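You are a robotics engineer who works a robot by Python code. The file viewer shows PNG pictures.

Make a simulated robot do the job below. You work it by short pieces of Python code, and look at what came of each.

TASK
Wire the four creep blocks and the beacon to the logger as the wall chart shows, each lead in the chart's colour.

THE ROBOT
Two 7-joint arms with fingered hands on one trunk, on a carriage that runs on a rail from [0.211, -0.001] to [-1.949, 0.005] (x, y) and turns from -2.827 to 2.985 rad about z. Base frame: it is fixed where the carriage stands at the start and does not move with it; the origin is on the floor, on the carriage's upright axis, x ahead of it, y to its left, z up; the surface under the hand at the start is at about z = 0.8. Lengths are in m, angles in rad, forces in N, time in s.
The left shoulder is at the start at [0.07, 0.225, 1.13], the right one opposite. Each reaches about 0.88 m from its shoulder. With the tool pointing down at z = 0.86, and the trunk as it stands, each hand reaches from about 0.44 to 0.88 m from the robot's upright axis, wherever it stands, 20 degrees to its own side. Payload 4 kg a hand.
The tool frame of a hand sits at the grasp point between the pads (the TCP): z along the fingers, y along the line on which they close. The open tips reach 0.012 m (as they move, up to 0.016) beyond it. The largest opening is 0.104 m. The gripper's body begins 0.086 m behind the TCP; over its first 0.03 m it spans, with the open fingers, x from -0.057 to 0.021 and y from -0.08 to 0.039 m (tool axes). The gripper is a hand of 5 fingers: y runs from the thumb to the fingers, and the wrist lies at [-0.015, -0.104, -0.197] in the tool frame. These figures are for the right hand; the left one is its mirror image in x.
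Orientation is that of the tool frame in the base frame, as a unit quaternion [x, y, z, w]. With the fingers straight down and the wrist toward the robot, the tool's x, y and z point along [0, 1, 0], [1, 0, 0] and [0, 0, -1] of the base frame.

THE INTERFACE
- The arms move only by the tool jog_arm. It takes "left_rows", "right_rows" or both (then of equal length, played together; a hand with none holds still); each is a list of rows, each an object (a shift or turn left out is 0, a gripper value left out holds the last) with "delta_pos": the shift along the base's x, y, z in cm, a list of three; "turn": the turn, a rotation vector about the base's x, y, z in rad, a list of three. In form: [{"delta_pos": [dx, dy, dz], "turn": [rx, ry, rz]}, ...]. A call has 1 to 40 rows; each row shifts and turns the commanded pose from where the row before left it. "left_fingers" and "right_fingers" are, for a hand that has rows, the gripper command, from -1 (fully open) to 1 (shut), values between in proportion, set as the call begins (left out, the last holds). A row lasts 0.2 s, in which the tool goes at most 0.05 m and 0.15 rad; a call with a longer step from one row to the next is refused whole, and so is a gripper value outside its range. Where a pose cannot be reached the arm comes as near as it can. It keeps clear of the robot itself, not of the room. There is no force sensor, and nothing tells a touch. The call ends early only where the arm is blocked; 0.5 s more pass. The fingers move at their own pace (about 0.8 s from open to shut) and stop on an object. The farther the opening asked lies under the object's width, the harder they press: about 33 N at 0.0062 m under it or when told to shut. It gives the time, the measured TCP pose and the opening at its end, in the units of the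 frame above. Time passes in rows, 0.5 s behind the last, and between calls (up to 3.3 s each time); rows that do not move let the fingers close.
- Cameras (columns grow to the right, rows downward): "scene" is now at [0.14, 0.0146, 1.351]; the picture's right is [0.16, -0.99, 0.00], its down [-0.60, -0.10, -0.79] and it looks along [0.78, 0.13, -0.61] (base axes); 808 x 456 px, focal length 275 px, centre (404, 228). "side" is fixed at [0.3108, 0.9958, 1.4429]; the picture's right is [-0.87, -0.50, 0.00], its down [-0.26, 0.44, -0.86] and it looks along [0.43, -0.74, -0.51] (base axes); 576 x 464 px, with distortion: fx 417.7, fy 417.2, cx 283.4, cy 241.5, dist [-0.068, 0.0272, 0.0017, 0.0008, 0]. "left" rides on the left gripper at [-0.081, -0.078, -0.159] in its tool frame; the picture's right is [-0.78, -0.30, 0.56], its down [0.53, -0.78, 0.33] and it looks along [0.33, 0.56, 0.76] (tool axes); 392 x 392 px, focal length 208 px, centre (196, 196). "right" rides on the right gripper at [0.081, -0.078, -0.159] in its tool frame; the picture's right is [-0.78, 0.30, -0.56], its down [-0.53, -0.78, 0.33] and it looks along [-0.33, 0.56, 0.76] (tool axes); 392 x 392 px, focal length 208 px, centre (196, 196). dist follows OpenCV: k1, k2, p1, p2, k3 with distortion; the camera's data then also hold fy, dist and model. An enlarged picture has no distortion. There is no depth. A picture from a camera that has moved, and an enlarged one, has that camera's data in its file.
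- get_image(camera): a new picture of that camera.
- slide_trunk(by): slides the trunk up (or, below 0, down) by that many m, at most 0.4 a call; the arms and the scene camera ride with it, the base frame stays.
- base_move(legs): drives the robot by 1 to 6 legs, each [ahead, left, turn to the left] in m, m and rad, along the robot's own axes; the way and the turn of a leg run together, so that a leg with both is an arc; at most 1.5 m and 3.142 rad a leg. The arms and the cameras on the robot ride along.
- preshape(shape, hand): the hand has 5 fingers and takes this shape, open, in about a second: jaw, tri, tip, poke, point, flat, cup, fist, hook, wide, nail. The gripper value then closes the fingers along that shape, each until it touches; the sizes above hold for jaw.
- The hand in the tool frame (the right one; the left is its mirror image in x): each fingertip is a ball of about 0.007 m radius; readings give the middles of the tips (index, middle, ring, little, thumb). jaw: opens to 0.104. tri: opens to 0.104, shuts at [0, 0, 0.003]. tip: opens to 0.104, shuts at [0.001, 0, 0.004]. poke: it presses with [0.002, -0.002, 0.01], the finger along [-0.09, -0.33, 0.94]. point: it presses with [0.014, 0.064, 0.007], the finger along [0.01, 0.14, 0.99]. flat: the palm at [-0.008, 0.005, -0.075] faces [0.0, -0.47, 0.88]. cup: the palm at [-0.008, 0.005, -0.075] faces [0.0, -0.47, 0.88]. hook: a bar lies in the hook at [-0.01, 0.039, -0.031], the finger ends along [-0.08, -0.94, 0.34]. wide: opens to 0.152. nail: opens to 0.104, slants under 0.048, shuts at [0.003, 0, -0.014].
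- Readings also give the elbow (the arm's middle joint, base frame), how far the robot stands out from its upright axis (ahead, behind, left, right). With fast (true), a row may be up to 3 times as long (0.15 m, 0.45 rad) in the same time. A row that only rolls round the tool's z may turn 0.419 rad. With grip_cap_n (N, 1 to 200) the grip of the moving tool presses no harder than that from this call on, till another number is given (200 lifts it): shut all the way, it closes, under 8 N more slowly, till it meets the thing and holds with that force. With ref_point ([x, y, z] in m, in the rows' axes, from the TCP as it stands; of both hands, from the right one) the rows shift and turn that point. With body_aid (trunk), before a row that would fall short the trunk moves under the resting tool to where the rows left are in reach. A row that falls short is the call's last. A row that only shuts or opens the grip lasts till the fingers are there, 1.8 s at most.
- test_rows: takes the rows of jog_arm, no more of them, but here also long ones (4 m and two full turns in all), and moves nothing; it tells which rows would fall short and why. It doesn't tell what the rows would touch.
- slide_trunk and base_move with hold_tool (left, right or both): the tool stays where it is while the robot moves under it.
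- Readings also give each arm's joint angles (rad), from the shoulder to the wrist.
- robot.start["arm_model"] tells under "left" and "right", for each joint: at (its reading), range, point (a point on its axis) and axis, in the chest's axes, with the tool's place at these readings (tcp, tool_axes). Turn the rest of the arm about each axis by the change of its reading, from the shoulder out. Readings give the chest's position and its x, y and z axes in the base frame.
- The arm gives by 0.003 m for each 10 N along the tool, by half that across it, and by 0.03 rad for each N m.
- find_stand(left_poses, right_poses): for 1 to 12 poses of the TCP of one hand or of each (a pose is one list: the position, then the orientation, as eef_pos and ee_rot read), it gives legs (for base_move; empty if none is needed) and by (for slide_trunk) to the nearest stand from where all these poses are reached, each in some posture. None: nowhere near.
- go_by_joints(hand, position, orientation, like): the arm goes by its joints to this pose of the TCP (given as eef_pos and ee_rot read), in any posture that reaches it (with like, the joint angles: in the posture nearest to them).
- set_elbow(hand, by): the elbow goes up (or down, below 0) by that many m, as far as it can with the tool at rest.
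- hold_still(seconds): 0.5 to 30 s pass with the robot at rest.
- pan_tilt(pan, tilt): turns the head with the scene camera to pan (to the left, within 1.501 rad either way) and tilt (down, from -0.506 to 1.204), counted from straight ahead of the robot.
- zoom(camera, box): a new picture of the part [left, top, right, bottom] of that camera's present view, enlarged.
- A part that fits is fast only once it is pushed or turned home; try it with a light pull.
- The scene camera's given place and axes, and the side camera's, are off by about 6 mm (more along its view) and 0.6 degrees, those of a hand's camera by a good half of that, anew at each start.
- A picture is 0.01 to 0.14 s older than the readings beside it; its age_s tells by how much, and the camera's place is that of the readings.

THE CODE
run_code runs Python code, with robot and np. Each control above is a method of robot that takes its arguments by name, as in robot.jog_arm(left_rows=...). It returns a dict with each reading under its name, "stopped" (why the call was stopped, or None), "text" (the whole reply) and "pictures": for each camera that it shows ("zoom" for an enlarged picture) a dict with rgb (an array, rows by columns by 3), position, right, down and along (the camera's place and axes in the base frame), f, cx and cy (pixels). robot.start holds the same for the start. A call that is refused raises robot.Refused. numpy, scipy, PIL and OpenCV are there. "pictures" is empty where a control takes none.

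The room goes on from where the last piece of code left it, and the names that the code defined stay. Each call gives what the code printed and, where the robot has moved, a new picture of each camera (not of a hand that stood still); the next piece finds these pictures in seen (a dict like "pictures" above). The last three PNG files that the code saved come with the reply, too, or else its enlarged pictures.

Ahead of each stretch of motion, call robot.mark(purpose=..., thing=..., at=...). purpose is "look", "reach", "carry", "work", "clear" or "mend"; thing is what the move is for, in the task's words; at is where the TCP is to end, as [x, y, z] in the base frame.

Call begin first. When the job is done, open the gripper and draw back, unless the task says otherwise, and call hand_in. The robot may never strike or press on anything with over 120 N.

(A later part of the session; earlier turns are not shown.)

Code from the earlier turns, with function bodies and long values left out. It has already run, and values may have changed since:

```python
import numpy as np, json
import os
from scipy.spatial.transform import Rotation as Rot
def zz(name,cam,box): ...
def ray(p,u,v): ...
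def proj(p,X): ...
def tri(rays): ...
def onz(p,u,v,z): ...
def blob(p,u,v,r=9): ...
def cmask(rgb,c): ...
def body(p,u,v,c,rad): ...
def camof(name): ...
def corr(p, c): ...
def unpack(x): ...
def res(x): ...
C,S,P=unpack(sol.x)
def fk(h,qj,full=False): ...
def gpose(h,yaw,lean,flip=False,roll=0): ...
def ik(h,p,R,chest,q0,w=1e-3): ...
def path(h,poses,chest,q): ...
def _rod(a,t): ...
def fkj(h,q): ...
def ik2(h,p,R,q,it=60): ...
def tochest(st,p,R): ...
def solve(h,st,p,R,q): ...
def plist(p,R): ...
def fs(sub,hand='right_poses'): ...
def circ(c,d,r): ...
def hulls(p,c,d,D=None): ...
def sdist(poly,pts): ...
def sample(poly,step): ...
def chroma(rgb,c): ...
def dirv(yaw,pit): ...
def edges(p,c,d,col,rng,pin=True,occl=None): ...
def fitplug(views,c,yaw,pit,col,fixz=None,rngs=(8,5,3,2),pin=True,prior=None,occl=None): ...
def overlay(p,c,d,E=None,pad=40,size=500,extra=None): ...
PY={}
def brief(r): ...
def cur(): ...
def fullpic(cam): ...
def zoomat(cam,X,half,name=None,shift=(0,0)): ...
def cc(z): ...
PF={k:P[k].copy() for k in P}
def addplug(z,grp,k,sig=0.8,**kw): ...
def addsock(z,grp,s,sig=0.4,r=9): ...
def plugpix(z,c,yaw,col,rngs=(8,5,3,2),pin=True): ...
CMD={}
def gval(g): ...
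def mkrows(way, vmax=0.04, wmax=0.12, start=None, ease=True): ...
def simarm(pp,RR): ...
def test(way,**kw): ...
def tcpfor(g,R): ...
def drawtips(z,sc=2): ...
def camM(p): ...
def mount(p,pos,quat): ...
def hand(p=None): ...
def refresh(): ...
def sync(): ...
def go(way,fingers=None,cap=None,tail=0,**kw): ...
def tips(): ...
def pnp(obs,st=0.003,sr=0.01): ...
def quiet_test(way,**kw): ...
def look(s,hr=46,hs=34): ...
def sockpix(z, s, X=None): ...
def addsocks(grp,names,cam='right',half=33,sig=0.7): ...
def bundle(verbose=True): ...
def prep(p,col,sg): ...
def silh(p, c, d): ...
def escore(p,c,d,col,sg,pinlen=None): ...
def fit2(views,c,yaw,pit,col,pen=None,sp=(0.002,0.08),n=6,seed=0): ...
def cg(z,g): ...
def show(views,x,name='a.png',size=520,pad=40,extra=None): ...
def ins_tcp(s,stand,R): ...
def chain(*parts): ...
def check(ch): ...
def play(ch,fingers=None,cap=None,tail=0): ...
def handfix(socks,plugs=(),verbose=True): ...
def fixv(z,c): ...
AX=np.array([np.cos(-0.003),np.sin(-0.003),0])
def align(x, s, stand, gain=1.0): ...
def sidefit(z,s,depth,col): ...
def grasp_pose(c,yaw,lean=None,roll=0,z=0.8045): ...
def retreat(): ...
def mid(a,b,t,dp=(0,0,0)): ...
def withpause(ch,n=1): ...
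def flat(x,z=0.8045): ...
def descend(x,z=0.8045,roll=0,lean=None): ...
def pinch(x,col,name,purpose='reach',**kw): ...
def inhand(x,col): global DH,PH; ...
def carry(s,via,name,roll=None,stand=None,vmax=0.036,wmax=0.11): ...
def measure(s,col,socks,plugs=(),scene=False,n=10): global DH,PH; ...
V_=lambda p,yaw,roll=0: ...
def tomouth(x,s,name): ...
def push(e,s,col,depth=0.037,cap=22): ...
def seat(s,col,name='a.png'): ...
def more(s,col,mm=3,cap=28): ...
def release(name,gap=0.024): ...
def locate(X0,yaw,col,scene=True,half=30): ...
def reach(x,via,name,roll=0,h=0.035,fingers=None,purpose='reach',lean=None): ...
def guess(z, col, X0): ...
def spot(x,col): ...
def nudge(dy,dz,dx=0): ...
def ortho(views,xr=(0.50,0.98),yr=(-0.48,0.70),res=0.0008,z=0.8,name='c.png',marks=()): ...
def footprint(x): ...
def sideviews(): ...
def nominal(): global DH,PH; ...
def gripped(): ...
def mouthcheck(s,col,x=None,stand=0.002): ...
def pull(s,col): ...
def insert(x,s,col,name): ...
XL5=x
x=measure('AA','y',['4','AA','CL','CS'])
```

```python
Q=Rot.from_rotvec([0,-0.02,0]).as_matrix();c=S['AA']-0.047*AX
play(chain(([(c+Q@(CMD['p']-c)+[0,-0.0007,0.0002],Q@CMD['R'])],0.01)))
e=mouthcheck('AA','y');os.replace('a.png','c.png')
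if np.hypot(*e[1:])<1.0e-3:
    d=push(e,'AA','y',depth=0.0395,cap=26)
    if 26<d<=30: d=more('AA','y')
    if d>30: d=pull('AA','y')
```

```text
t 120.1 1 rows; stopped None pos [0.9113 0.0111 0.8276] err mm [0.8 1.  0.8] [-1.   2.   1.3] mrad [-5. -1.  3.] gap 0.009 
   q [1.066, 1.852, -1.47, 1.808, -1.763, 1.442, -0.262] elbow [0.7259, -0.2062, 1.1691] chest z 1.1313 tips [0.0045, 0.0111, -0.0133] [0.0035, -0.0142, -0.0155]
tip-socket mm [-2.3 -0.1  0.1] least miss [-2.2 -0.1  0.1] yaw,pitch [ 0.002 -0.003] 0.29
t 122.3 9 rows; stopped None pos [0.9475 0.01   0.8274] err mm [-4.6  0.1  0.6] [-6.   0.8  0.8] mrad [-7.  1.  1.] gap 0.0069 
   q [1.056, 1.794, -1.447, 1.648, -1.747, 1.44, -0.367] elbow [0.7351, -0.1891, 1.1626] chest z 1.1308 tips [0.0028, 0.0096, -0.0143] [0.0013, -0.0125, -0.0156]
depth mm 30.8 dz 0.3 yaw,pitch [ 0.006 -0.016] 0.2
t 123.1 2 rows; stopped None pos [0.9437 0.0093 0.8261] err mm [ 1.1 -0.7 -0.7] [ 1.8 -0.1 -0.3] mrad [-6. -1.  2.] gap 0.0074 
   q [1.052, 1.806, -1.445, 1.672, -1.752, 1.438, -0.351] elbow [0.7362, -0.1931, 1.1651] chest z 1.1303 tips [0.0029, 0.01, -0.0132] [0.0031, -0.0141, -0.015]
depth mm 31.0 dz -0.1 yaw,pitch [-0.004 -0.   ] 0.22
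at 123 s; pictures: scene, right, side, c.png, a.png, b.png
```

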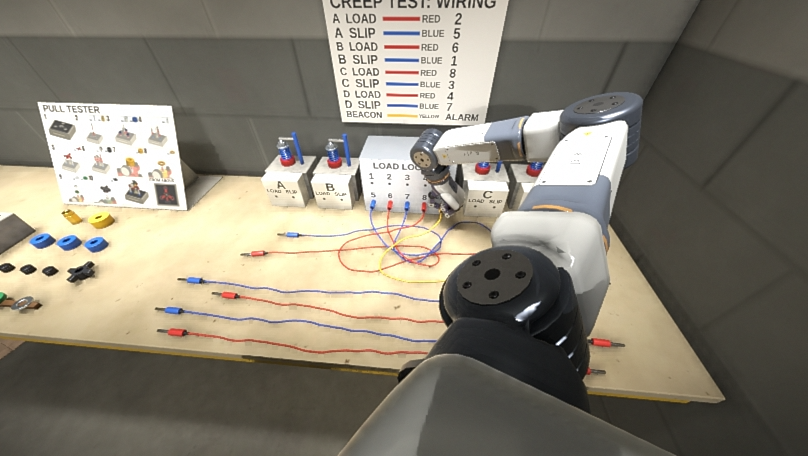

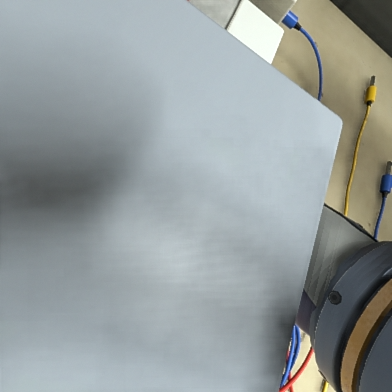

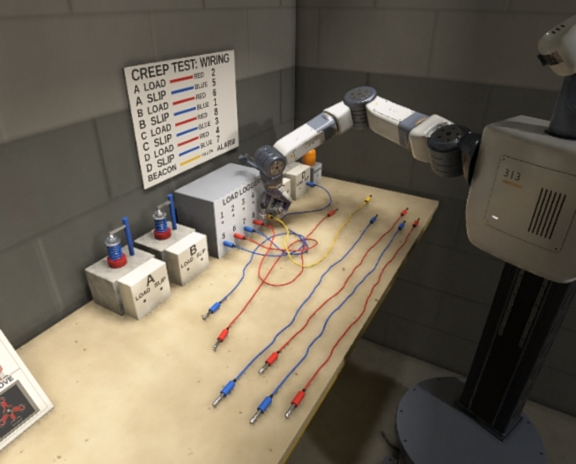

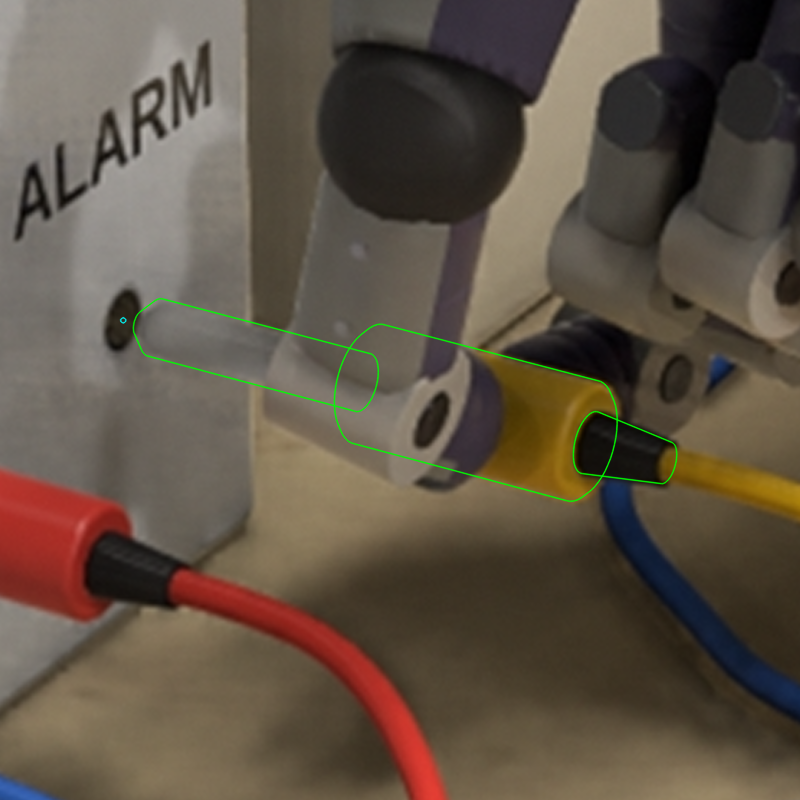

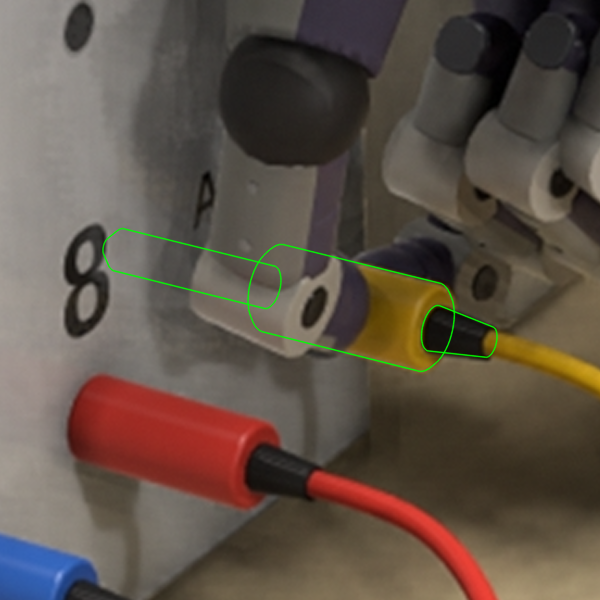

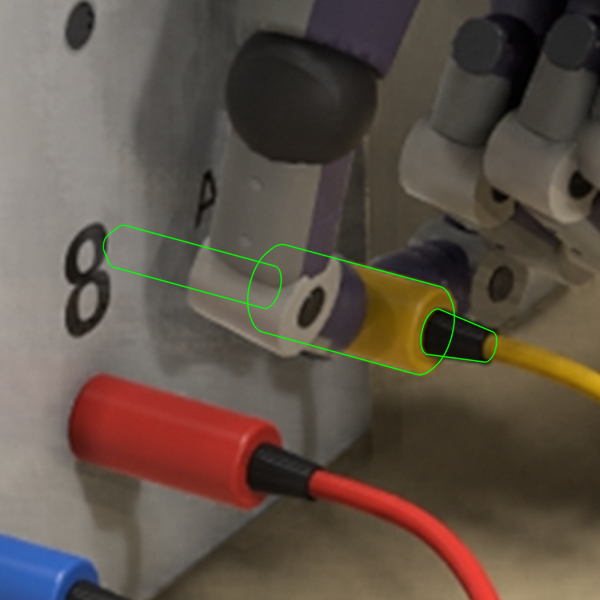

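```python
release('yellow lead')
XR3=locate(PF['R3'],PY['R3'],'r',scene=False)
ortho(sideviews(),marks=footprint(XR3),name='a.png',z=0.802)
```

```text
t 124.9 3 rows; stopped None pos [0.9304 0.0018 0.8532] err mm [2.2 0.2 0.1] [0.4 1.3 1.3] mrad [-6. -2.  2.] gap 0.0238 
   q [1.108, 1.873, -1.431, 1.759, -1.747, 1.508, -0.346] elbow [0.721, -0.2089, 1.1704] chest z 1.13 tips [0.0019, 0.0201, -0.0147] [0.0024, -0.0202, -0.0157]
located [ 0.8031 -0.1741  0.8045 -1.6963 -0.002 ] 0.7
at 125 s; pictures: scene, right, side, c.png, a.png
```

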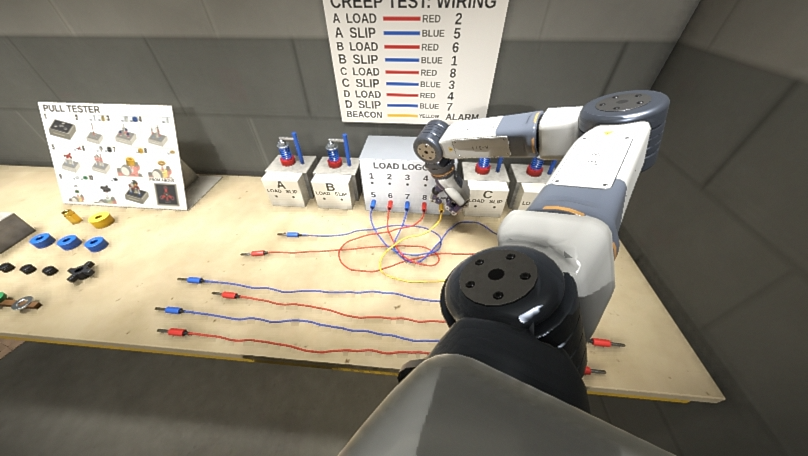

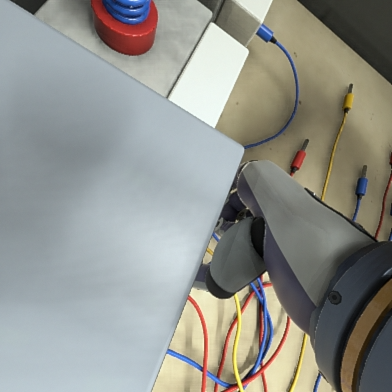

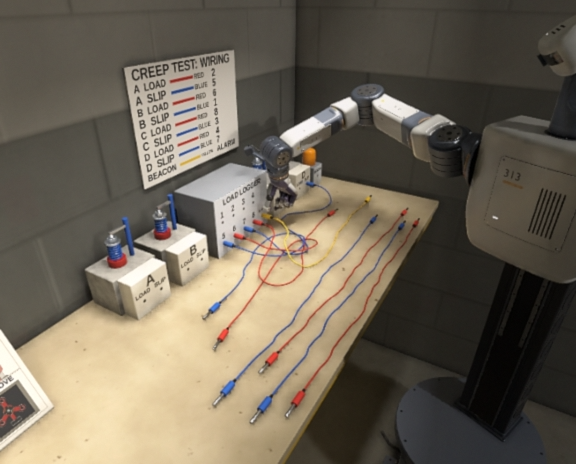

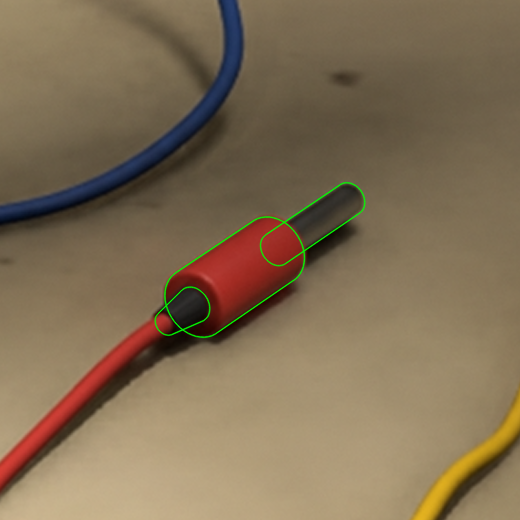

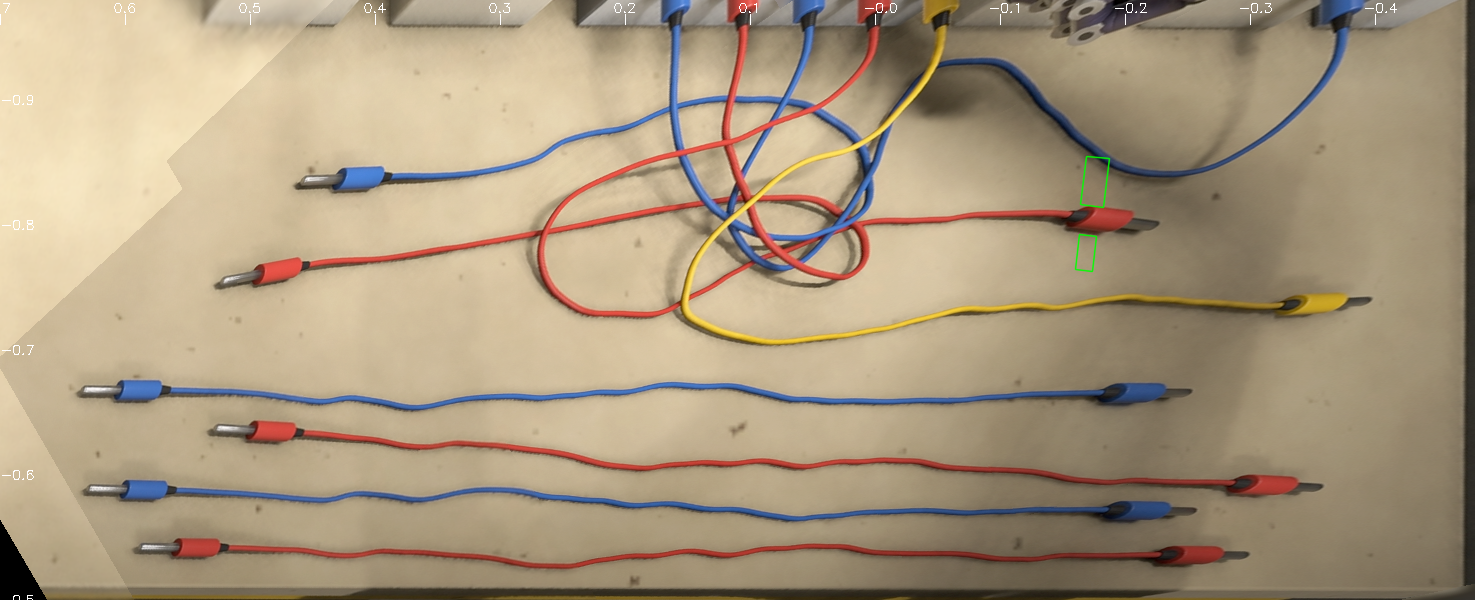

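```python
r=reach(XR3,[V_([0.865,-0.07,0.875],-32,14)],'second red lead',fingers=gval(0.021))
x=spot(XR3,'r')
```

```text
13 rows ok | model err 0.0000 margin 0.44 elbow max x 0.72 min y -0.24 min z 1.17 wrist max x 0.91 min z 1.02
t 127.8 13 rows; stopped None pos [ 0.8046 -0.1713  0.8262] err mm [ 2.9 -0.3  1.5] [0.6 0.1 1.9] mrad [-2.  5. -3.] gap 0.0206 
   q [1.143, 2.08, -1.794, 1.559, -1.035, 1.602, 0.667] elbow [0.675, -0.2602, 1.1894] chest z 1.1328 tips [0.003, 0.0184, -0.0142] [0.0031, -0.0181, -0.0154]
spot [ 8.0230e-01 -1.7180e-01  8.0450e-01 -1.7153e+00 -4.0000e-04] 0.44
at 128 s; pictures: scene, right, side, a.png
```

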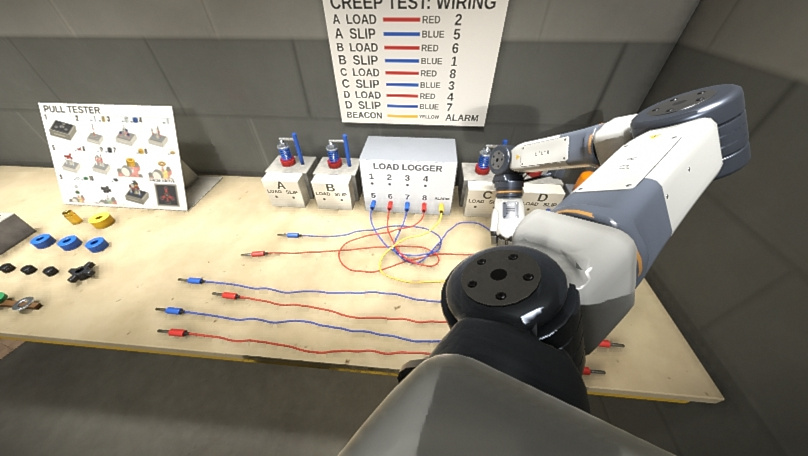

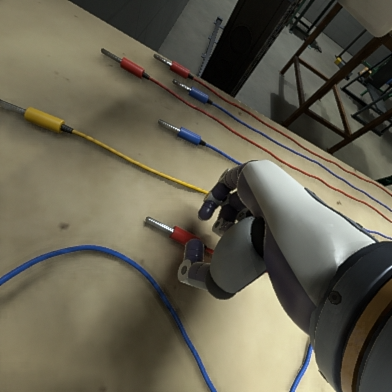

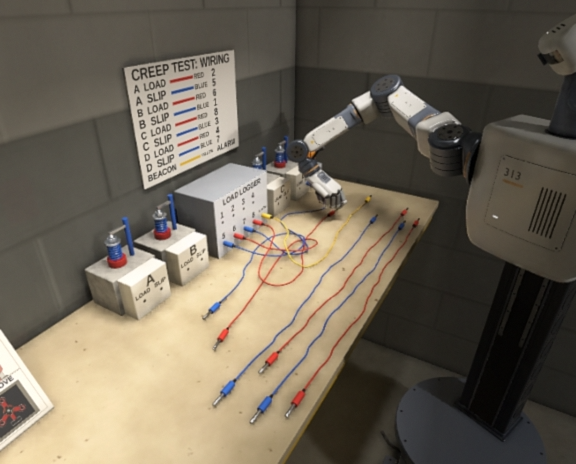

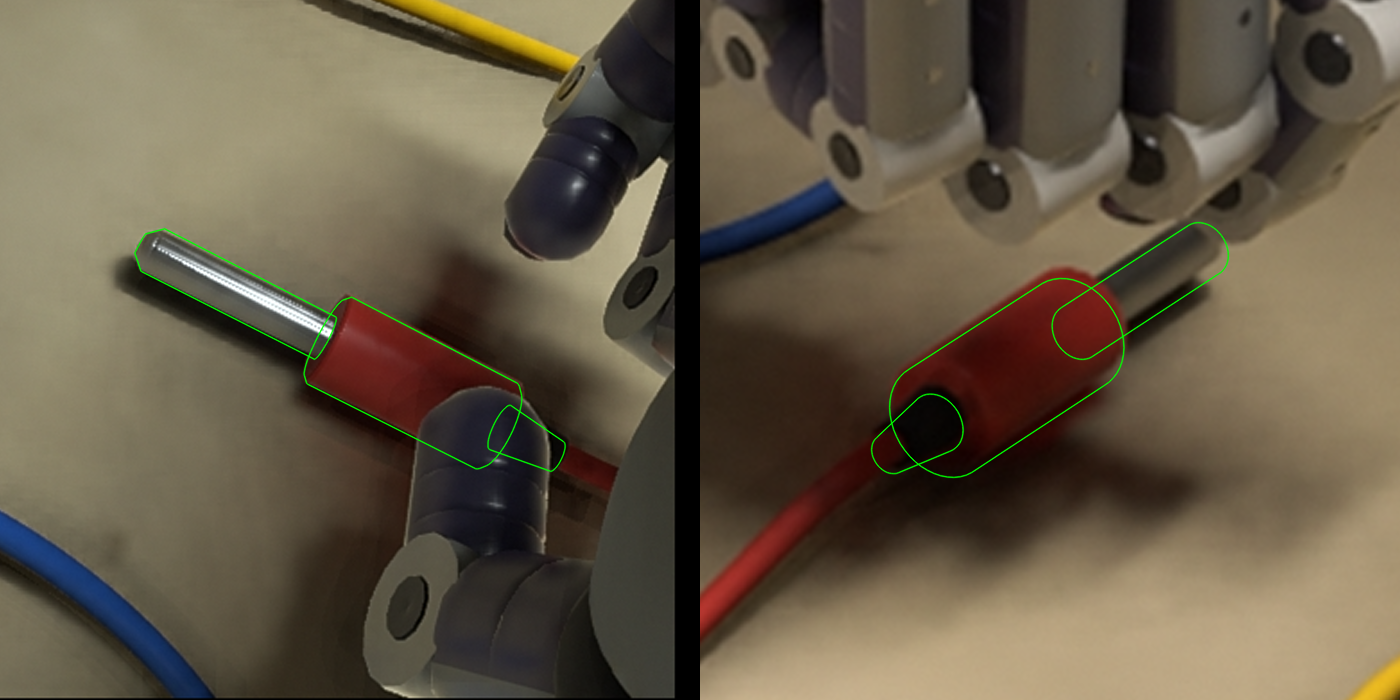

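```python
y=pinch(x,'r','second red lead')
if gripped():
    nominal()
    r=carry('CL',[V_([0.835,-0.125,0.84],-45,10)],'second red lead',roll=np.radians(16),vmax=0.025,wmax=0.12)
    x=measure('CL','r',['CL','CS','DL'])
```

```text
t 128.9 3 rows; stopped None pos [ 0.7989 -0.1692  0.7928] err mm [ 0.4 -0.3  3.1] [0.3 0.6 2.8] mrad [-2.  5.  6.] gap 0.0209 
   q [1.154, 2.035, -1.887, 1.538, -1.019, 1.515, 0.654] elbow [0.6847, -0.2542, 1.1783] chest z 1.1289 tips [0.003, 0.0184, -0.0142] [0.0031, -0.0181, -0.0154]
t 129.7 1 rows; stopped None pos [ 0.7985 -0.1687  0.7928] err mm [-0.   0.2  3.1] [-0.1  1.1  2.7] mrad [-2.  5.  6.] gap 0.0117 
   q [1.154, 2.035, -1.887, 1.538, -1.018, 1.515, 0.654] elbow [0.6847, -0.2542, 1.1783] chest z 1.1288 tips [0.0045, 0.0126, -0.0139] [0.0029, -0.0145, -0.0155]
plug [ 7.9850e-01 -1.7150e-01  8.0500e-01 -1.6013e+00 -4.0000e-04] 0.36 in hand [ 0.0049 -0.0003 -0.0115] [ 0.979 -0.108  0.175] tips z [0.8074 0.8085]
grip ok
18 rows ok | model err 0.0000 margin 0.43 elbow max x 0.69 min y -0.25 min z 1.18 wrist max x 0.91 min z 0.98
t 133.8 18 rows; stopped None pos [ 0.8813 -0.0867  0.8252] err mm [ 0.2  1.8 -0.9] [-1.9  1.5  0.3] mrad [-7.  0.  0.] gap 0.0096 
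   q [1.068, 2.11, -1.625, 1.969, -1.841, 1.295, -0.337] elbow [0.6705, -0.2628, 1.2053] chest z 1.1301 tips [0.0036, 0.0105, -0.0142] [0.0029, -0.0145, -0.0155]
CL [-0.6  5.6] 1.08; CS [-0.1  4.2] 1.06; DL [0.5 2.4] 1.02; 
 fix [ 0.1 -0.2  0.3 -0.1 -0.7  0.5] res [ 0.1 -0.3 -0.  -0.1 -0.1  0.2]
plug [ 0.885  -0.0915  0.8371  0.0253  0.0352] 0.37 in hand [ 0.0055  0.0006 -0.0121] [ 0.989 -0.034  0.147] tip-socket mm [-30.9   1.7   0.9]
at 134 s; pictures: scene, right, side, b.png, a.png
```

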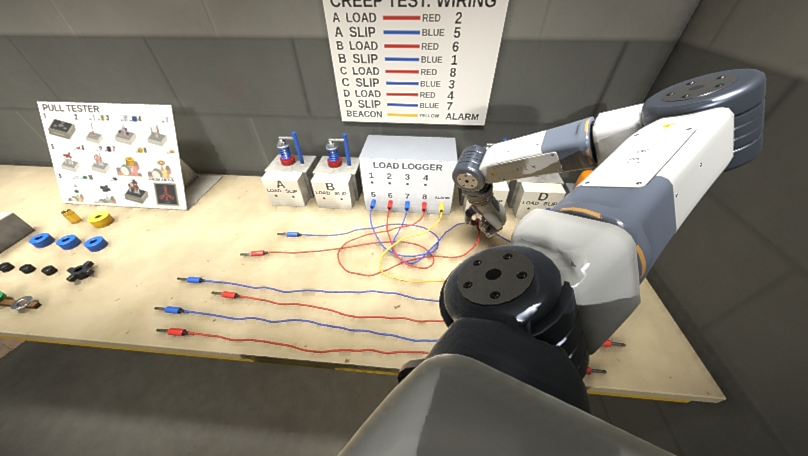

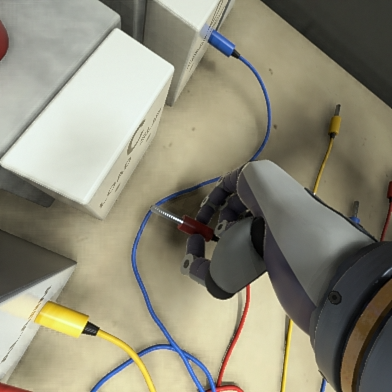

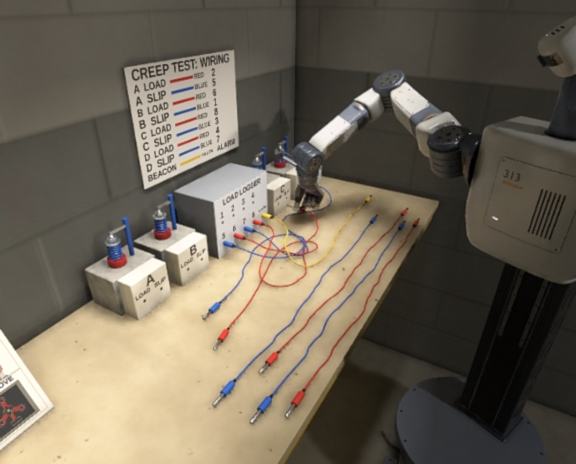

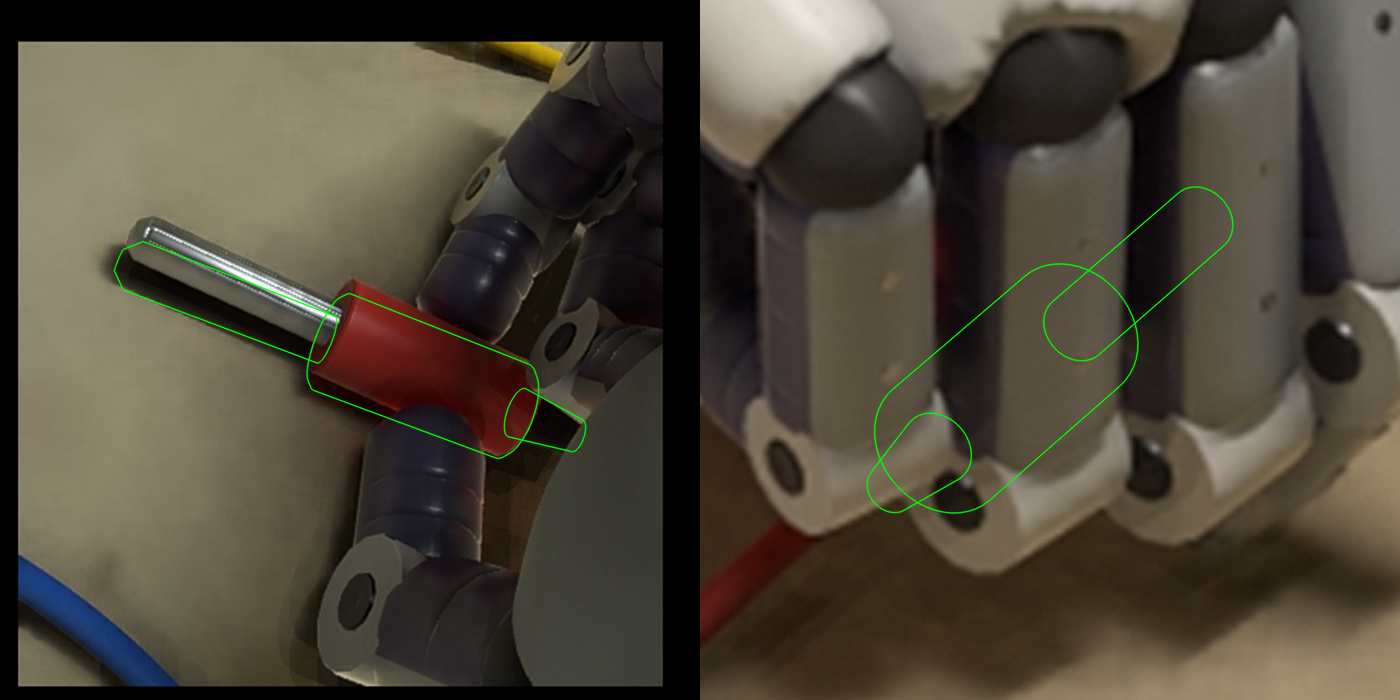

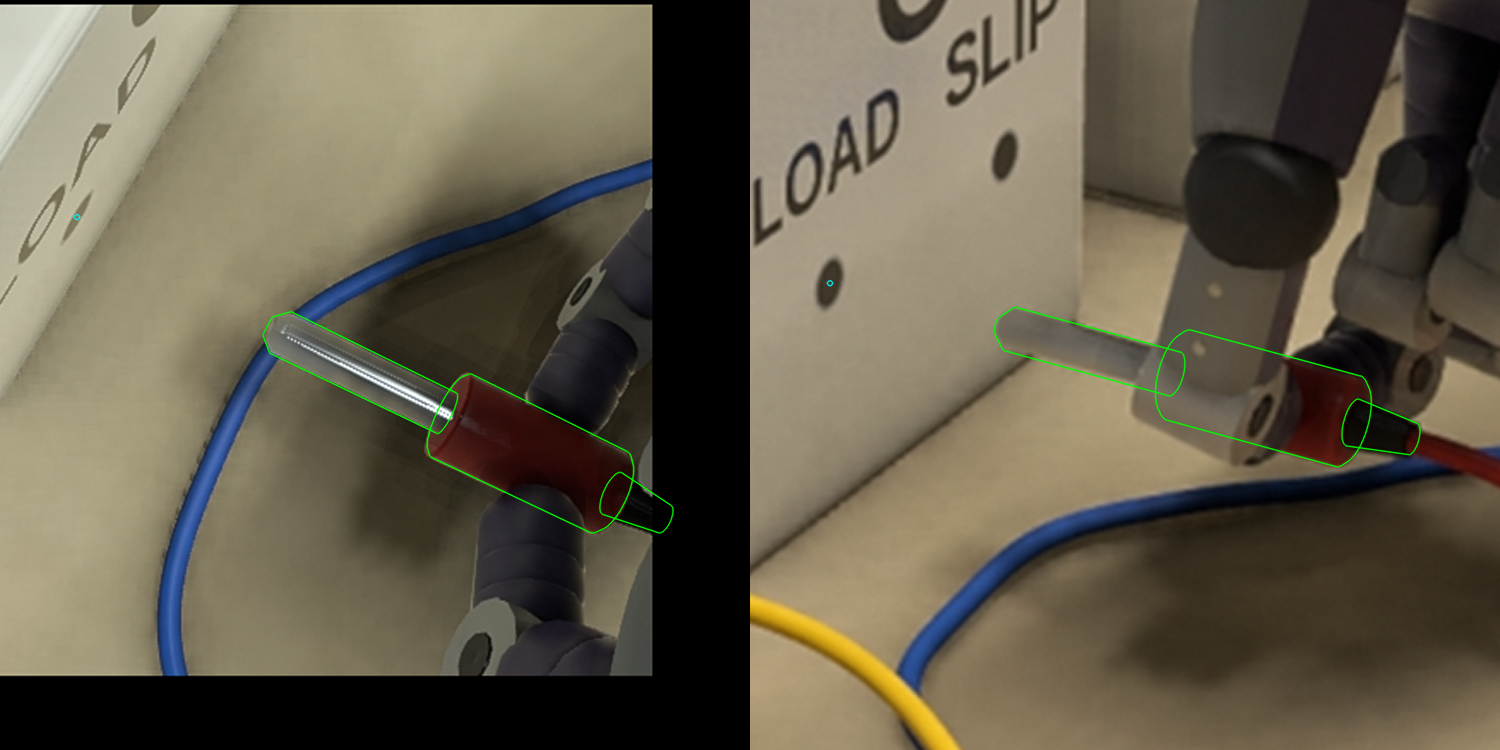

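```python
e=insert(x,'CL','r','second red lead')
```

```text
t 134.7 3 rows; stopped None pos [ 0.9077 -0.0875  0.8263] err mm [-1.   1.4 -0.6] [-0.3  1.2  0.7] mrad [ 1. -4.  1.] gap 0.0096 
   q [1.066, 2.058, -1.593, 1.834, -1.766, 1.318, -0.424] elbow [0.6836, -0.2519, 1.1977] chest z 1.1301 tips [0.0036, 0.0105, -0.0142] [0.0029, -0.0145, -0.0155]
tip-socket mm [-1.8 -1.1  2.4] least miss [-1.8 -1.3  2.3] yaw,pitch [-0.016  0.028] 0.21
t 135.3 1 rows; stopped None pos [ 0.9108 -0.0871  0.825 ] err mm [2.  0.7 0.3] [1.  1.3 1.6] mrad [ 0. -6. -1.] gap 0.0096 
   q [1.066, 2.053, -1.597, 1.831, -1.768, 1.312, -0.419] elbow [0.6848, -0.249, 1.1964] chest z 1.1301 tips [0.0036, 0.0105, -0.0142] [0.0029, -0.0145, -0.0155]
tip-socket mm [-1.4 -0.3  0.5] least miss [-1.7 -0.3  0.5] yaw,pitch [-0.024  0.024] 0.21
t 137.5 9 rows; stopped None pos [ 0.9464 -0.087   0.8258] err mm [-3.6  0.7  1.5] [-4.7  0.7  2.3] mrad [-1. -5. -2.] gap 0.0077 
   q [1.1, 1.981, -1.602, 1.674, -1.752, 1.326, -0.51] elbow [0.7007, -0.2375, 1.1823] chest z 1.132 tips [0.0035, 0.0105, -0.0141] [0.0003, -0.0116, -0.0163]
depth mm 30.9 dz -0.3 yaw,pitch [-0.002  0.011] 0.17
t 138.4 2 rows; stopped None pos [ 0.9429 -0.0868  0.8263] err mm [1.3 0.9 2. ] [0.5 0.2 2.2] mrad [ 1. -7.  1.] gap 0.0082 
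   q [1.094, 1.993, -1.6, 1.696, -1.758, 1.323, -0.497] elbow [0.6983, -0.2403, 1.187] chest z 1.1314 tips [0.0033, 0.0112, -0.0124] [0.0034, -0.0126, -0.0157]
depth mm 31.0 dz -0.4 yaw,pitch [-0.005  0.017] 0.15
at 138 s; pictures: scene, right, side, c.png, a.png, b.png
```

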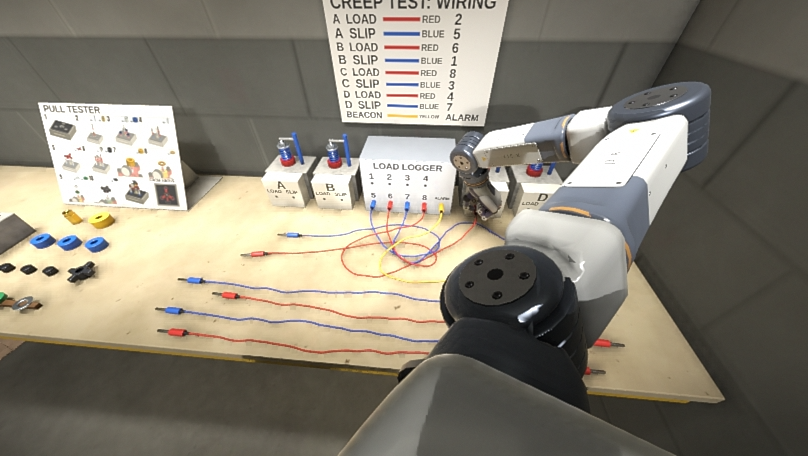

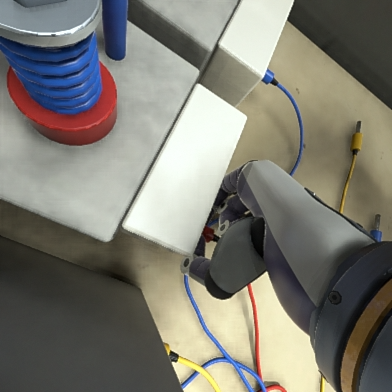

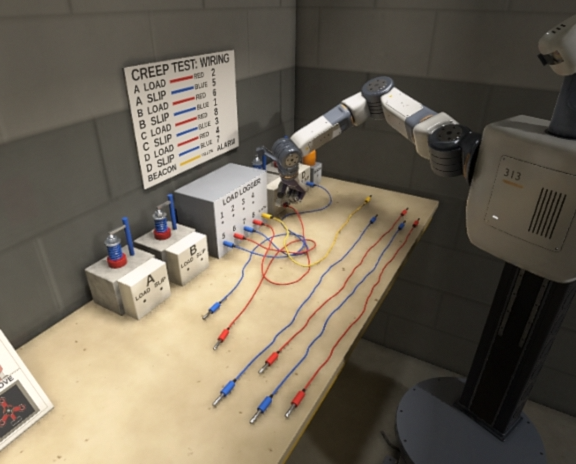

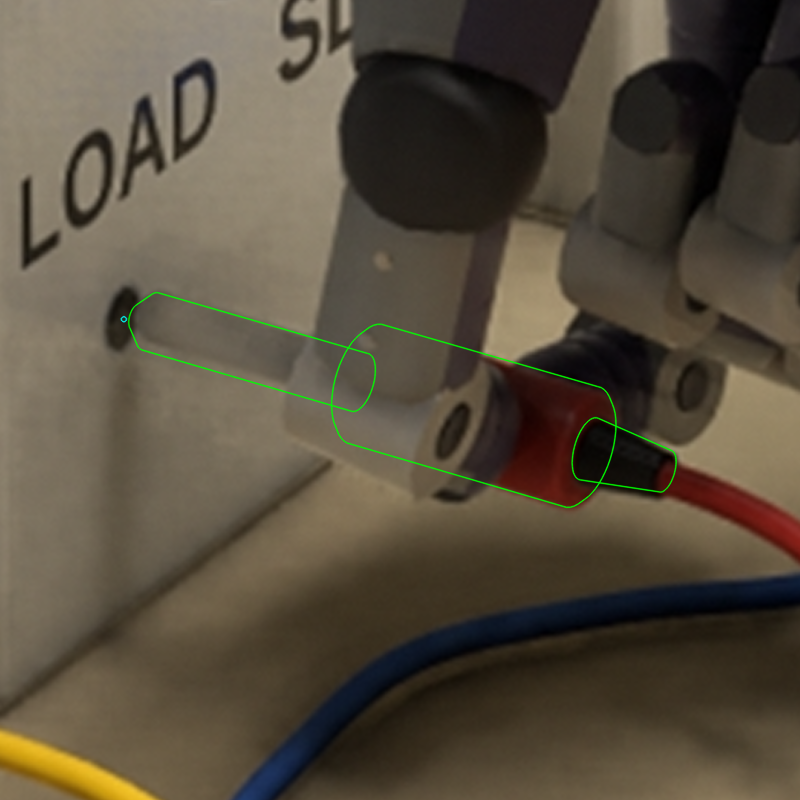

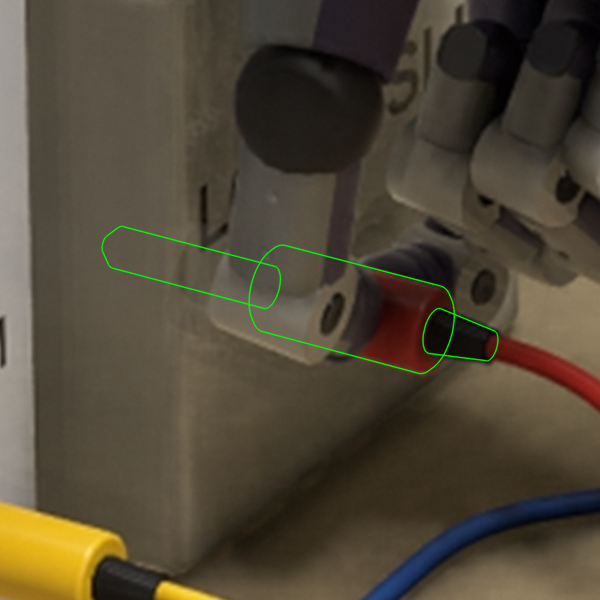

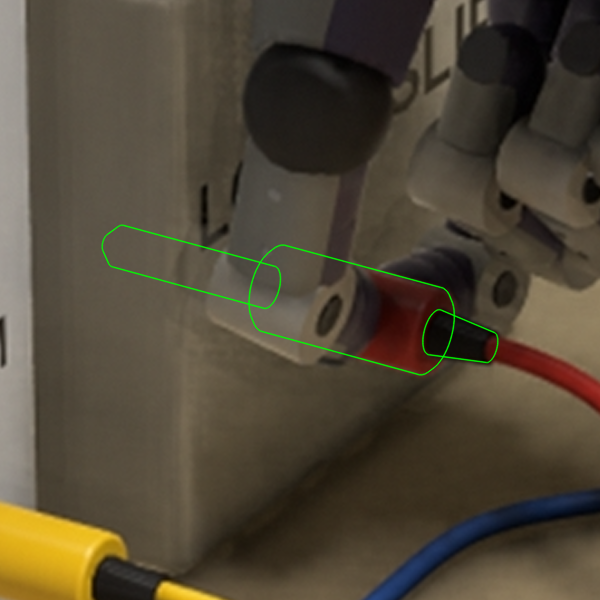

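```python
release('second red lead')
refresh();zs=zoomat('side',np.array([0.735,-0.34,0.8045]),30);c,a=guess(zs,'y',np.array([0.735,-0.34,0.8045]));print(c,a)
XR5=locate(c,-1.55,'y',scene=False)
r=reach(XR5,[V_([0.85,-0.18,0.88],-28,12)],'yellow lead')
x=spot(XR5,'y')
```

```text
t 140.2 3 rows; stopped None pos [ 0.9298 -0.0932  0.8494] err mm [ 2.3  2.  -1.6] [ 0.9  1.8 -0.1] mrad [ 1. -7.  1.] gap 0.0254 
   q [1.105, 2.066, -1.546, 1.773, -1.747, 1.384, -0.506] elbow [0.6831, -0.2547, 1.1938] chest z 1.1292 tips [0.002, 0.0204, -0.0137] [0.0022, -0.02, -0.0152]
[ 0.73562245 -0.35071074  0.8045    ] [-0.19528913  0.98074571]
located [ 7.3530e-01 -3.4270e-01  8.0450e-01 -1.5215e+00 -1.4000e-03] 0.78
12 rows ok | model err 0.0000 margin 0.19 elbow max x 0.68 min y -0.27 min z 1.20 wrist max x 0.89 min z 1.02
t 143.1 12 rows; stopped None pos [ 0.7345 -0.3409  0.8251] err mm [ 1.  -1.   0.4] [-0.3 -0.4  0.5] mrad [-0.  6.  1.] gap 0.0249 
   q [1.203, 2.405, -1.997, 1.604, -1.29, 1.578, 0.234] elbow [0.5802, -0.3184, 1.2087] chest z 1.1297 tips [0.002, 0.0204, -0.0137] [0.0022, -0.02, -0.0152]
spot [ 7.3420e-01 -3.4100e-01  8.0450e-01 -1.5258e+00 -2.0000e-04] 0.35
at 143 s; pictures: scene, right, side, c.png, a.png
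```

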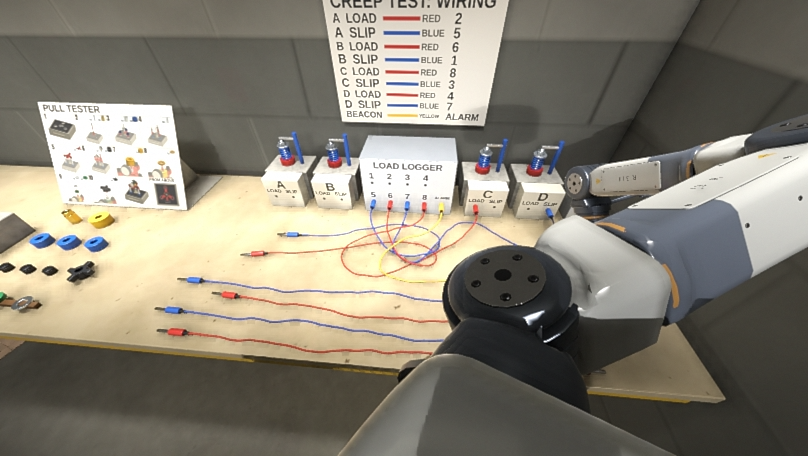

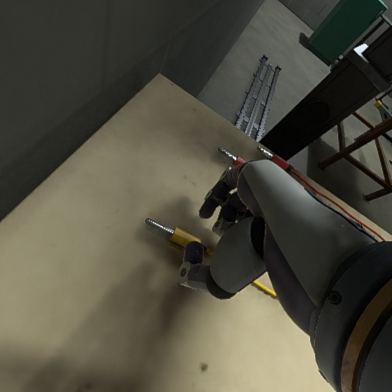

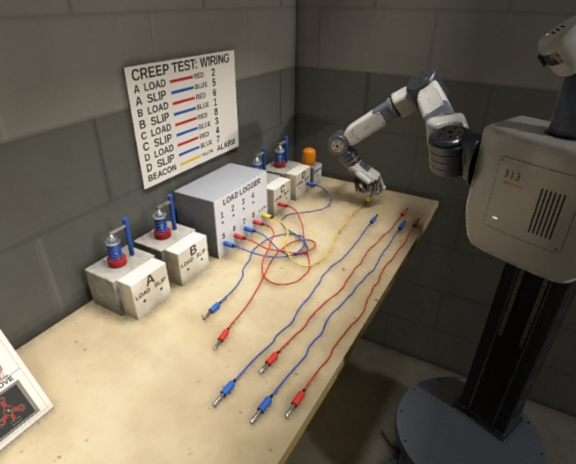

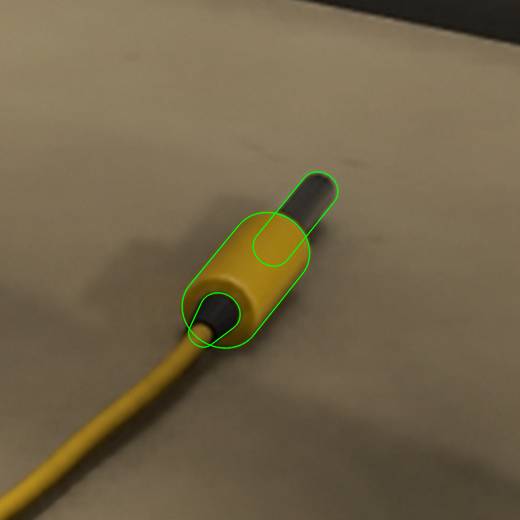

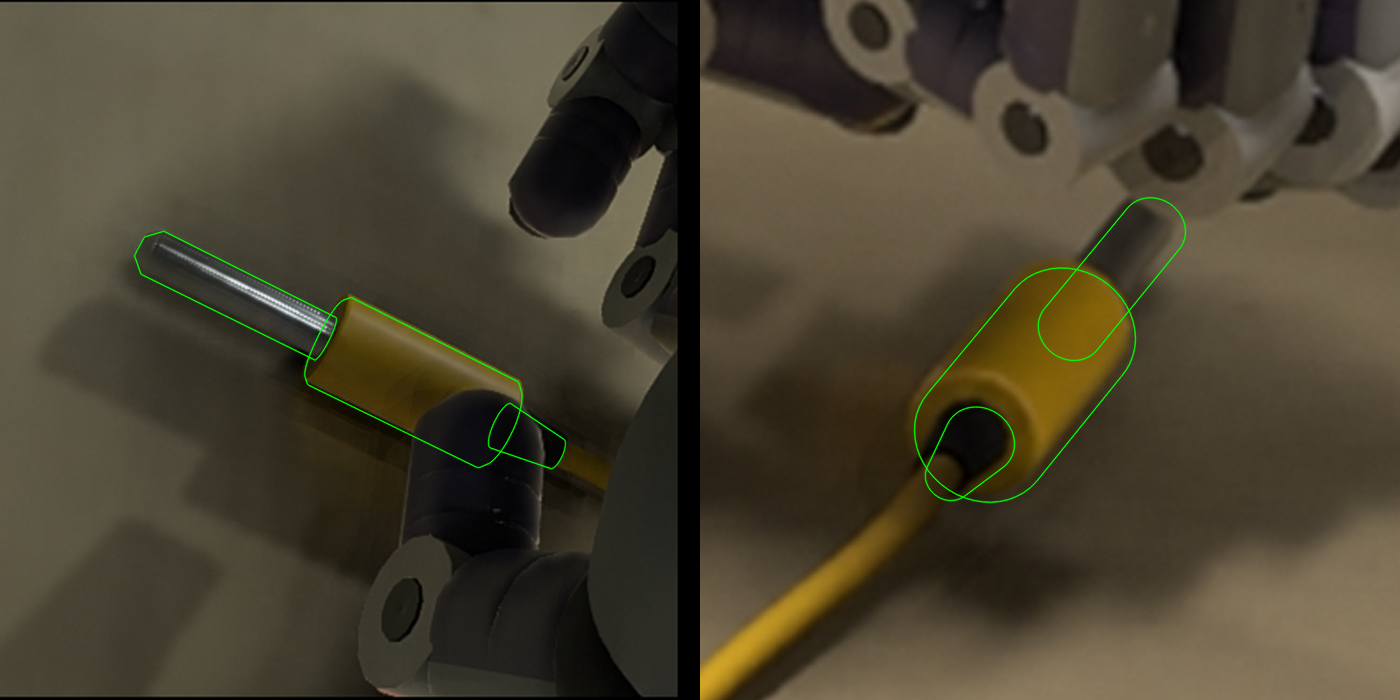

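```python
y=pinch(x,'y','yellow lead')
if gripped():
    nominal()
    r=carry('BE',[V_([0.805,-0.37,0.84],-40,6)],'yellow lead',roll=np.radians(8),vmax=0.025,wmax=0.12)
    x=measure('BE','y',['BE','DL'])
```

```text
t 144.2 3 rows; stopped None pos [ 0.7322 -0.3377  0.7924] err mm [ 0.4 -0.   2.7] [0.2 3.  3.2] mrad [-1.  3.  6.] gap 0.0248 
   q [1.258, 2.363, -2.087, 1.58, -1.311, 1.518, 0.251] elbow [0.5922, -0.3198, 1.192] chest z 1.1296 tips [0.002, 0.0204, -0.0137] [0.0022, -0.02, -0.0152]
t 145.0 1 rows; stopped None pos [ 0.7324 -0.3376  0.7922] err mm [0.6 0.1 2.5] [0.5 3.  3. ] mrad [-1.  4.  6.] gap 0.0146 
   q [1.258, 2.363, -2.087, 1.58, -1.311, 1.52, 0.251] elbow [0.5922, -0.3198, 1.192] chest z 1.1296 tips [0.0038, 0.0117, -0.0143] [0.0031, -0.015, -0.0157]
plug [ 7.3210e-01 -3.4080e-01  8.0510e-01 -1.5518e+00 -4.0000e-04] 0.42 in hand [ 0.0054  0.0005 -0.0121] [0.984 0.032 0.175] tips z [0.807  0.8081]
grip ok
16 rows ok | model err 0.0000 margin 0.23 elbow max x 0.66 min y -0.31 min z 1.20 wrist max x 0.83 min z 0.98
t 148.7 16 rows; stopped None pos [ 0.8807 -0.3869  0.8262] err mm [0.6 0.6 0.5] [-0.2  1.1  0.5] mrad [-7. -1.  1.] gap 0.0097 
   q [1.07, 2.41, -2.011, 1.581, -1.799, 0.862, -0.942] elbow [0.5844, -0.3085, 1.2366] chest z 1.1287 tips [0.0036, 0.0108, -0.0139] [0.0032, -0.0136, -0.0147]
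BE [ 2.8 -0.1] 1.07; 
 fix [-0.  -0.3 -0.  -0.3  0.  -0.1] res [-0.1  0. ]
plug [ 0.8848 -0.3884  0.8389 -0.0026  0.0174] 0.39 in hand [ 0.006  0.    -0.012] [0.987 0.002 0.158] tip-socket mm [-30.1   0.7   2. ]
at 149 s; pictures: scene, right, side, b.png, a.png
```

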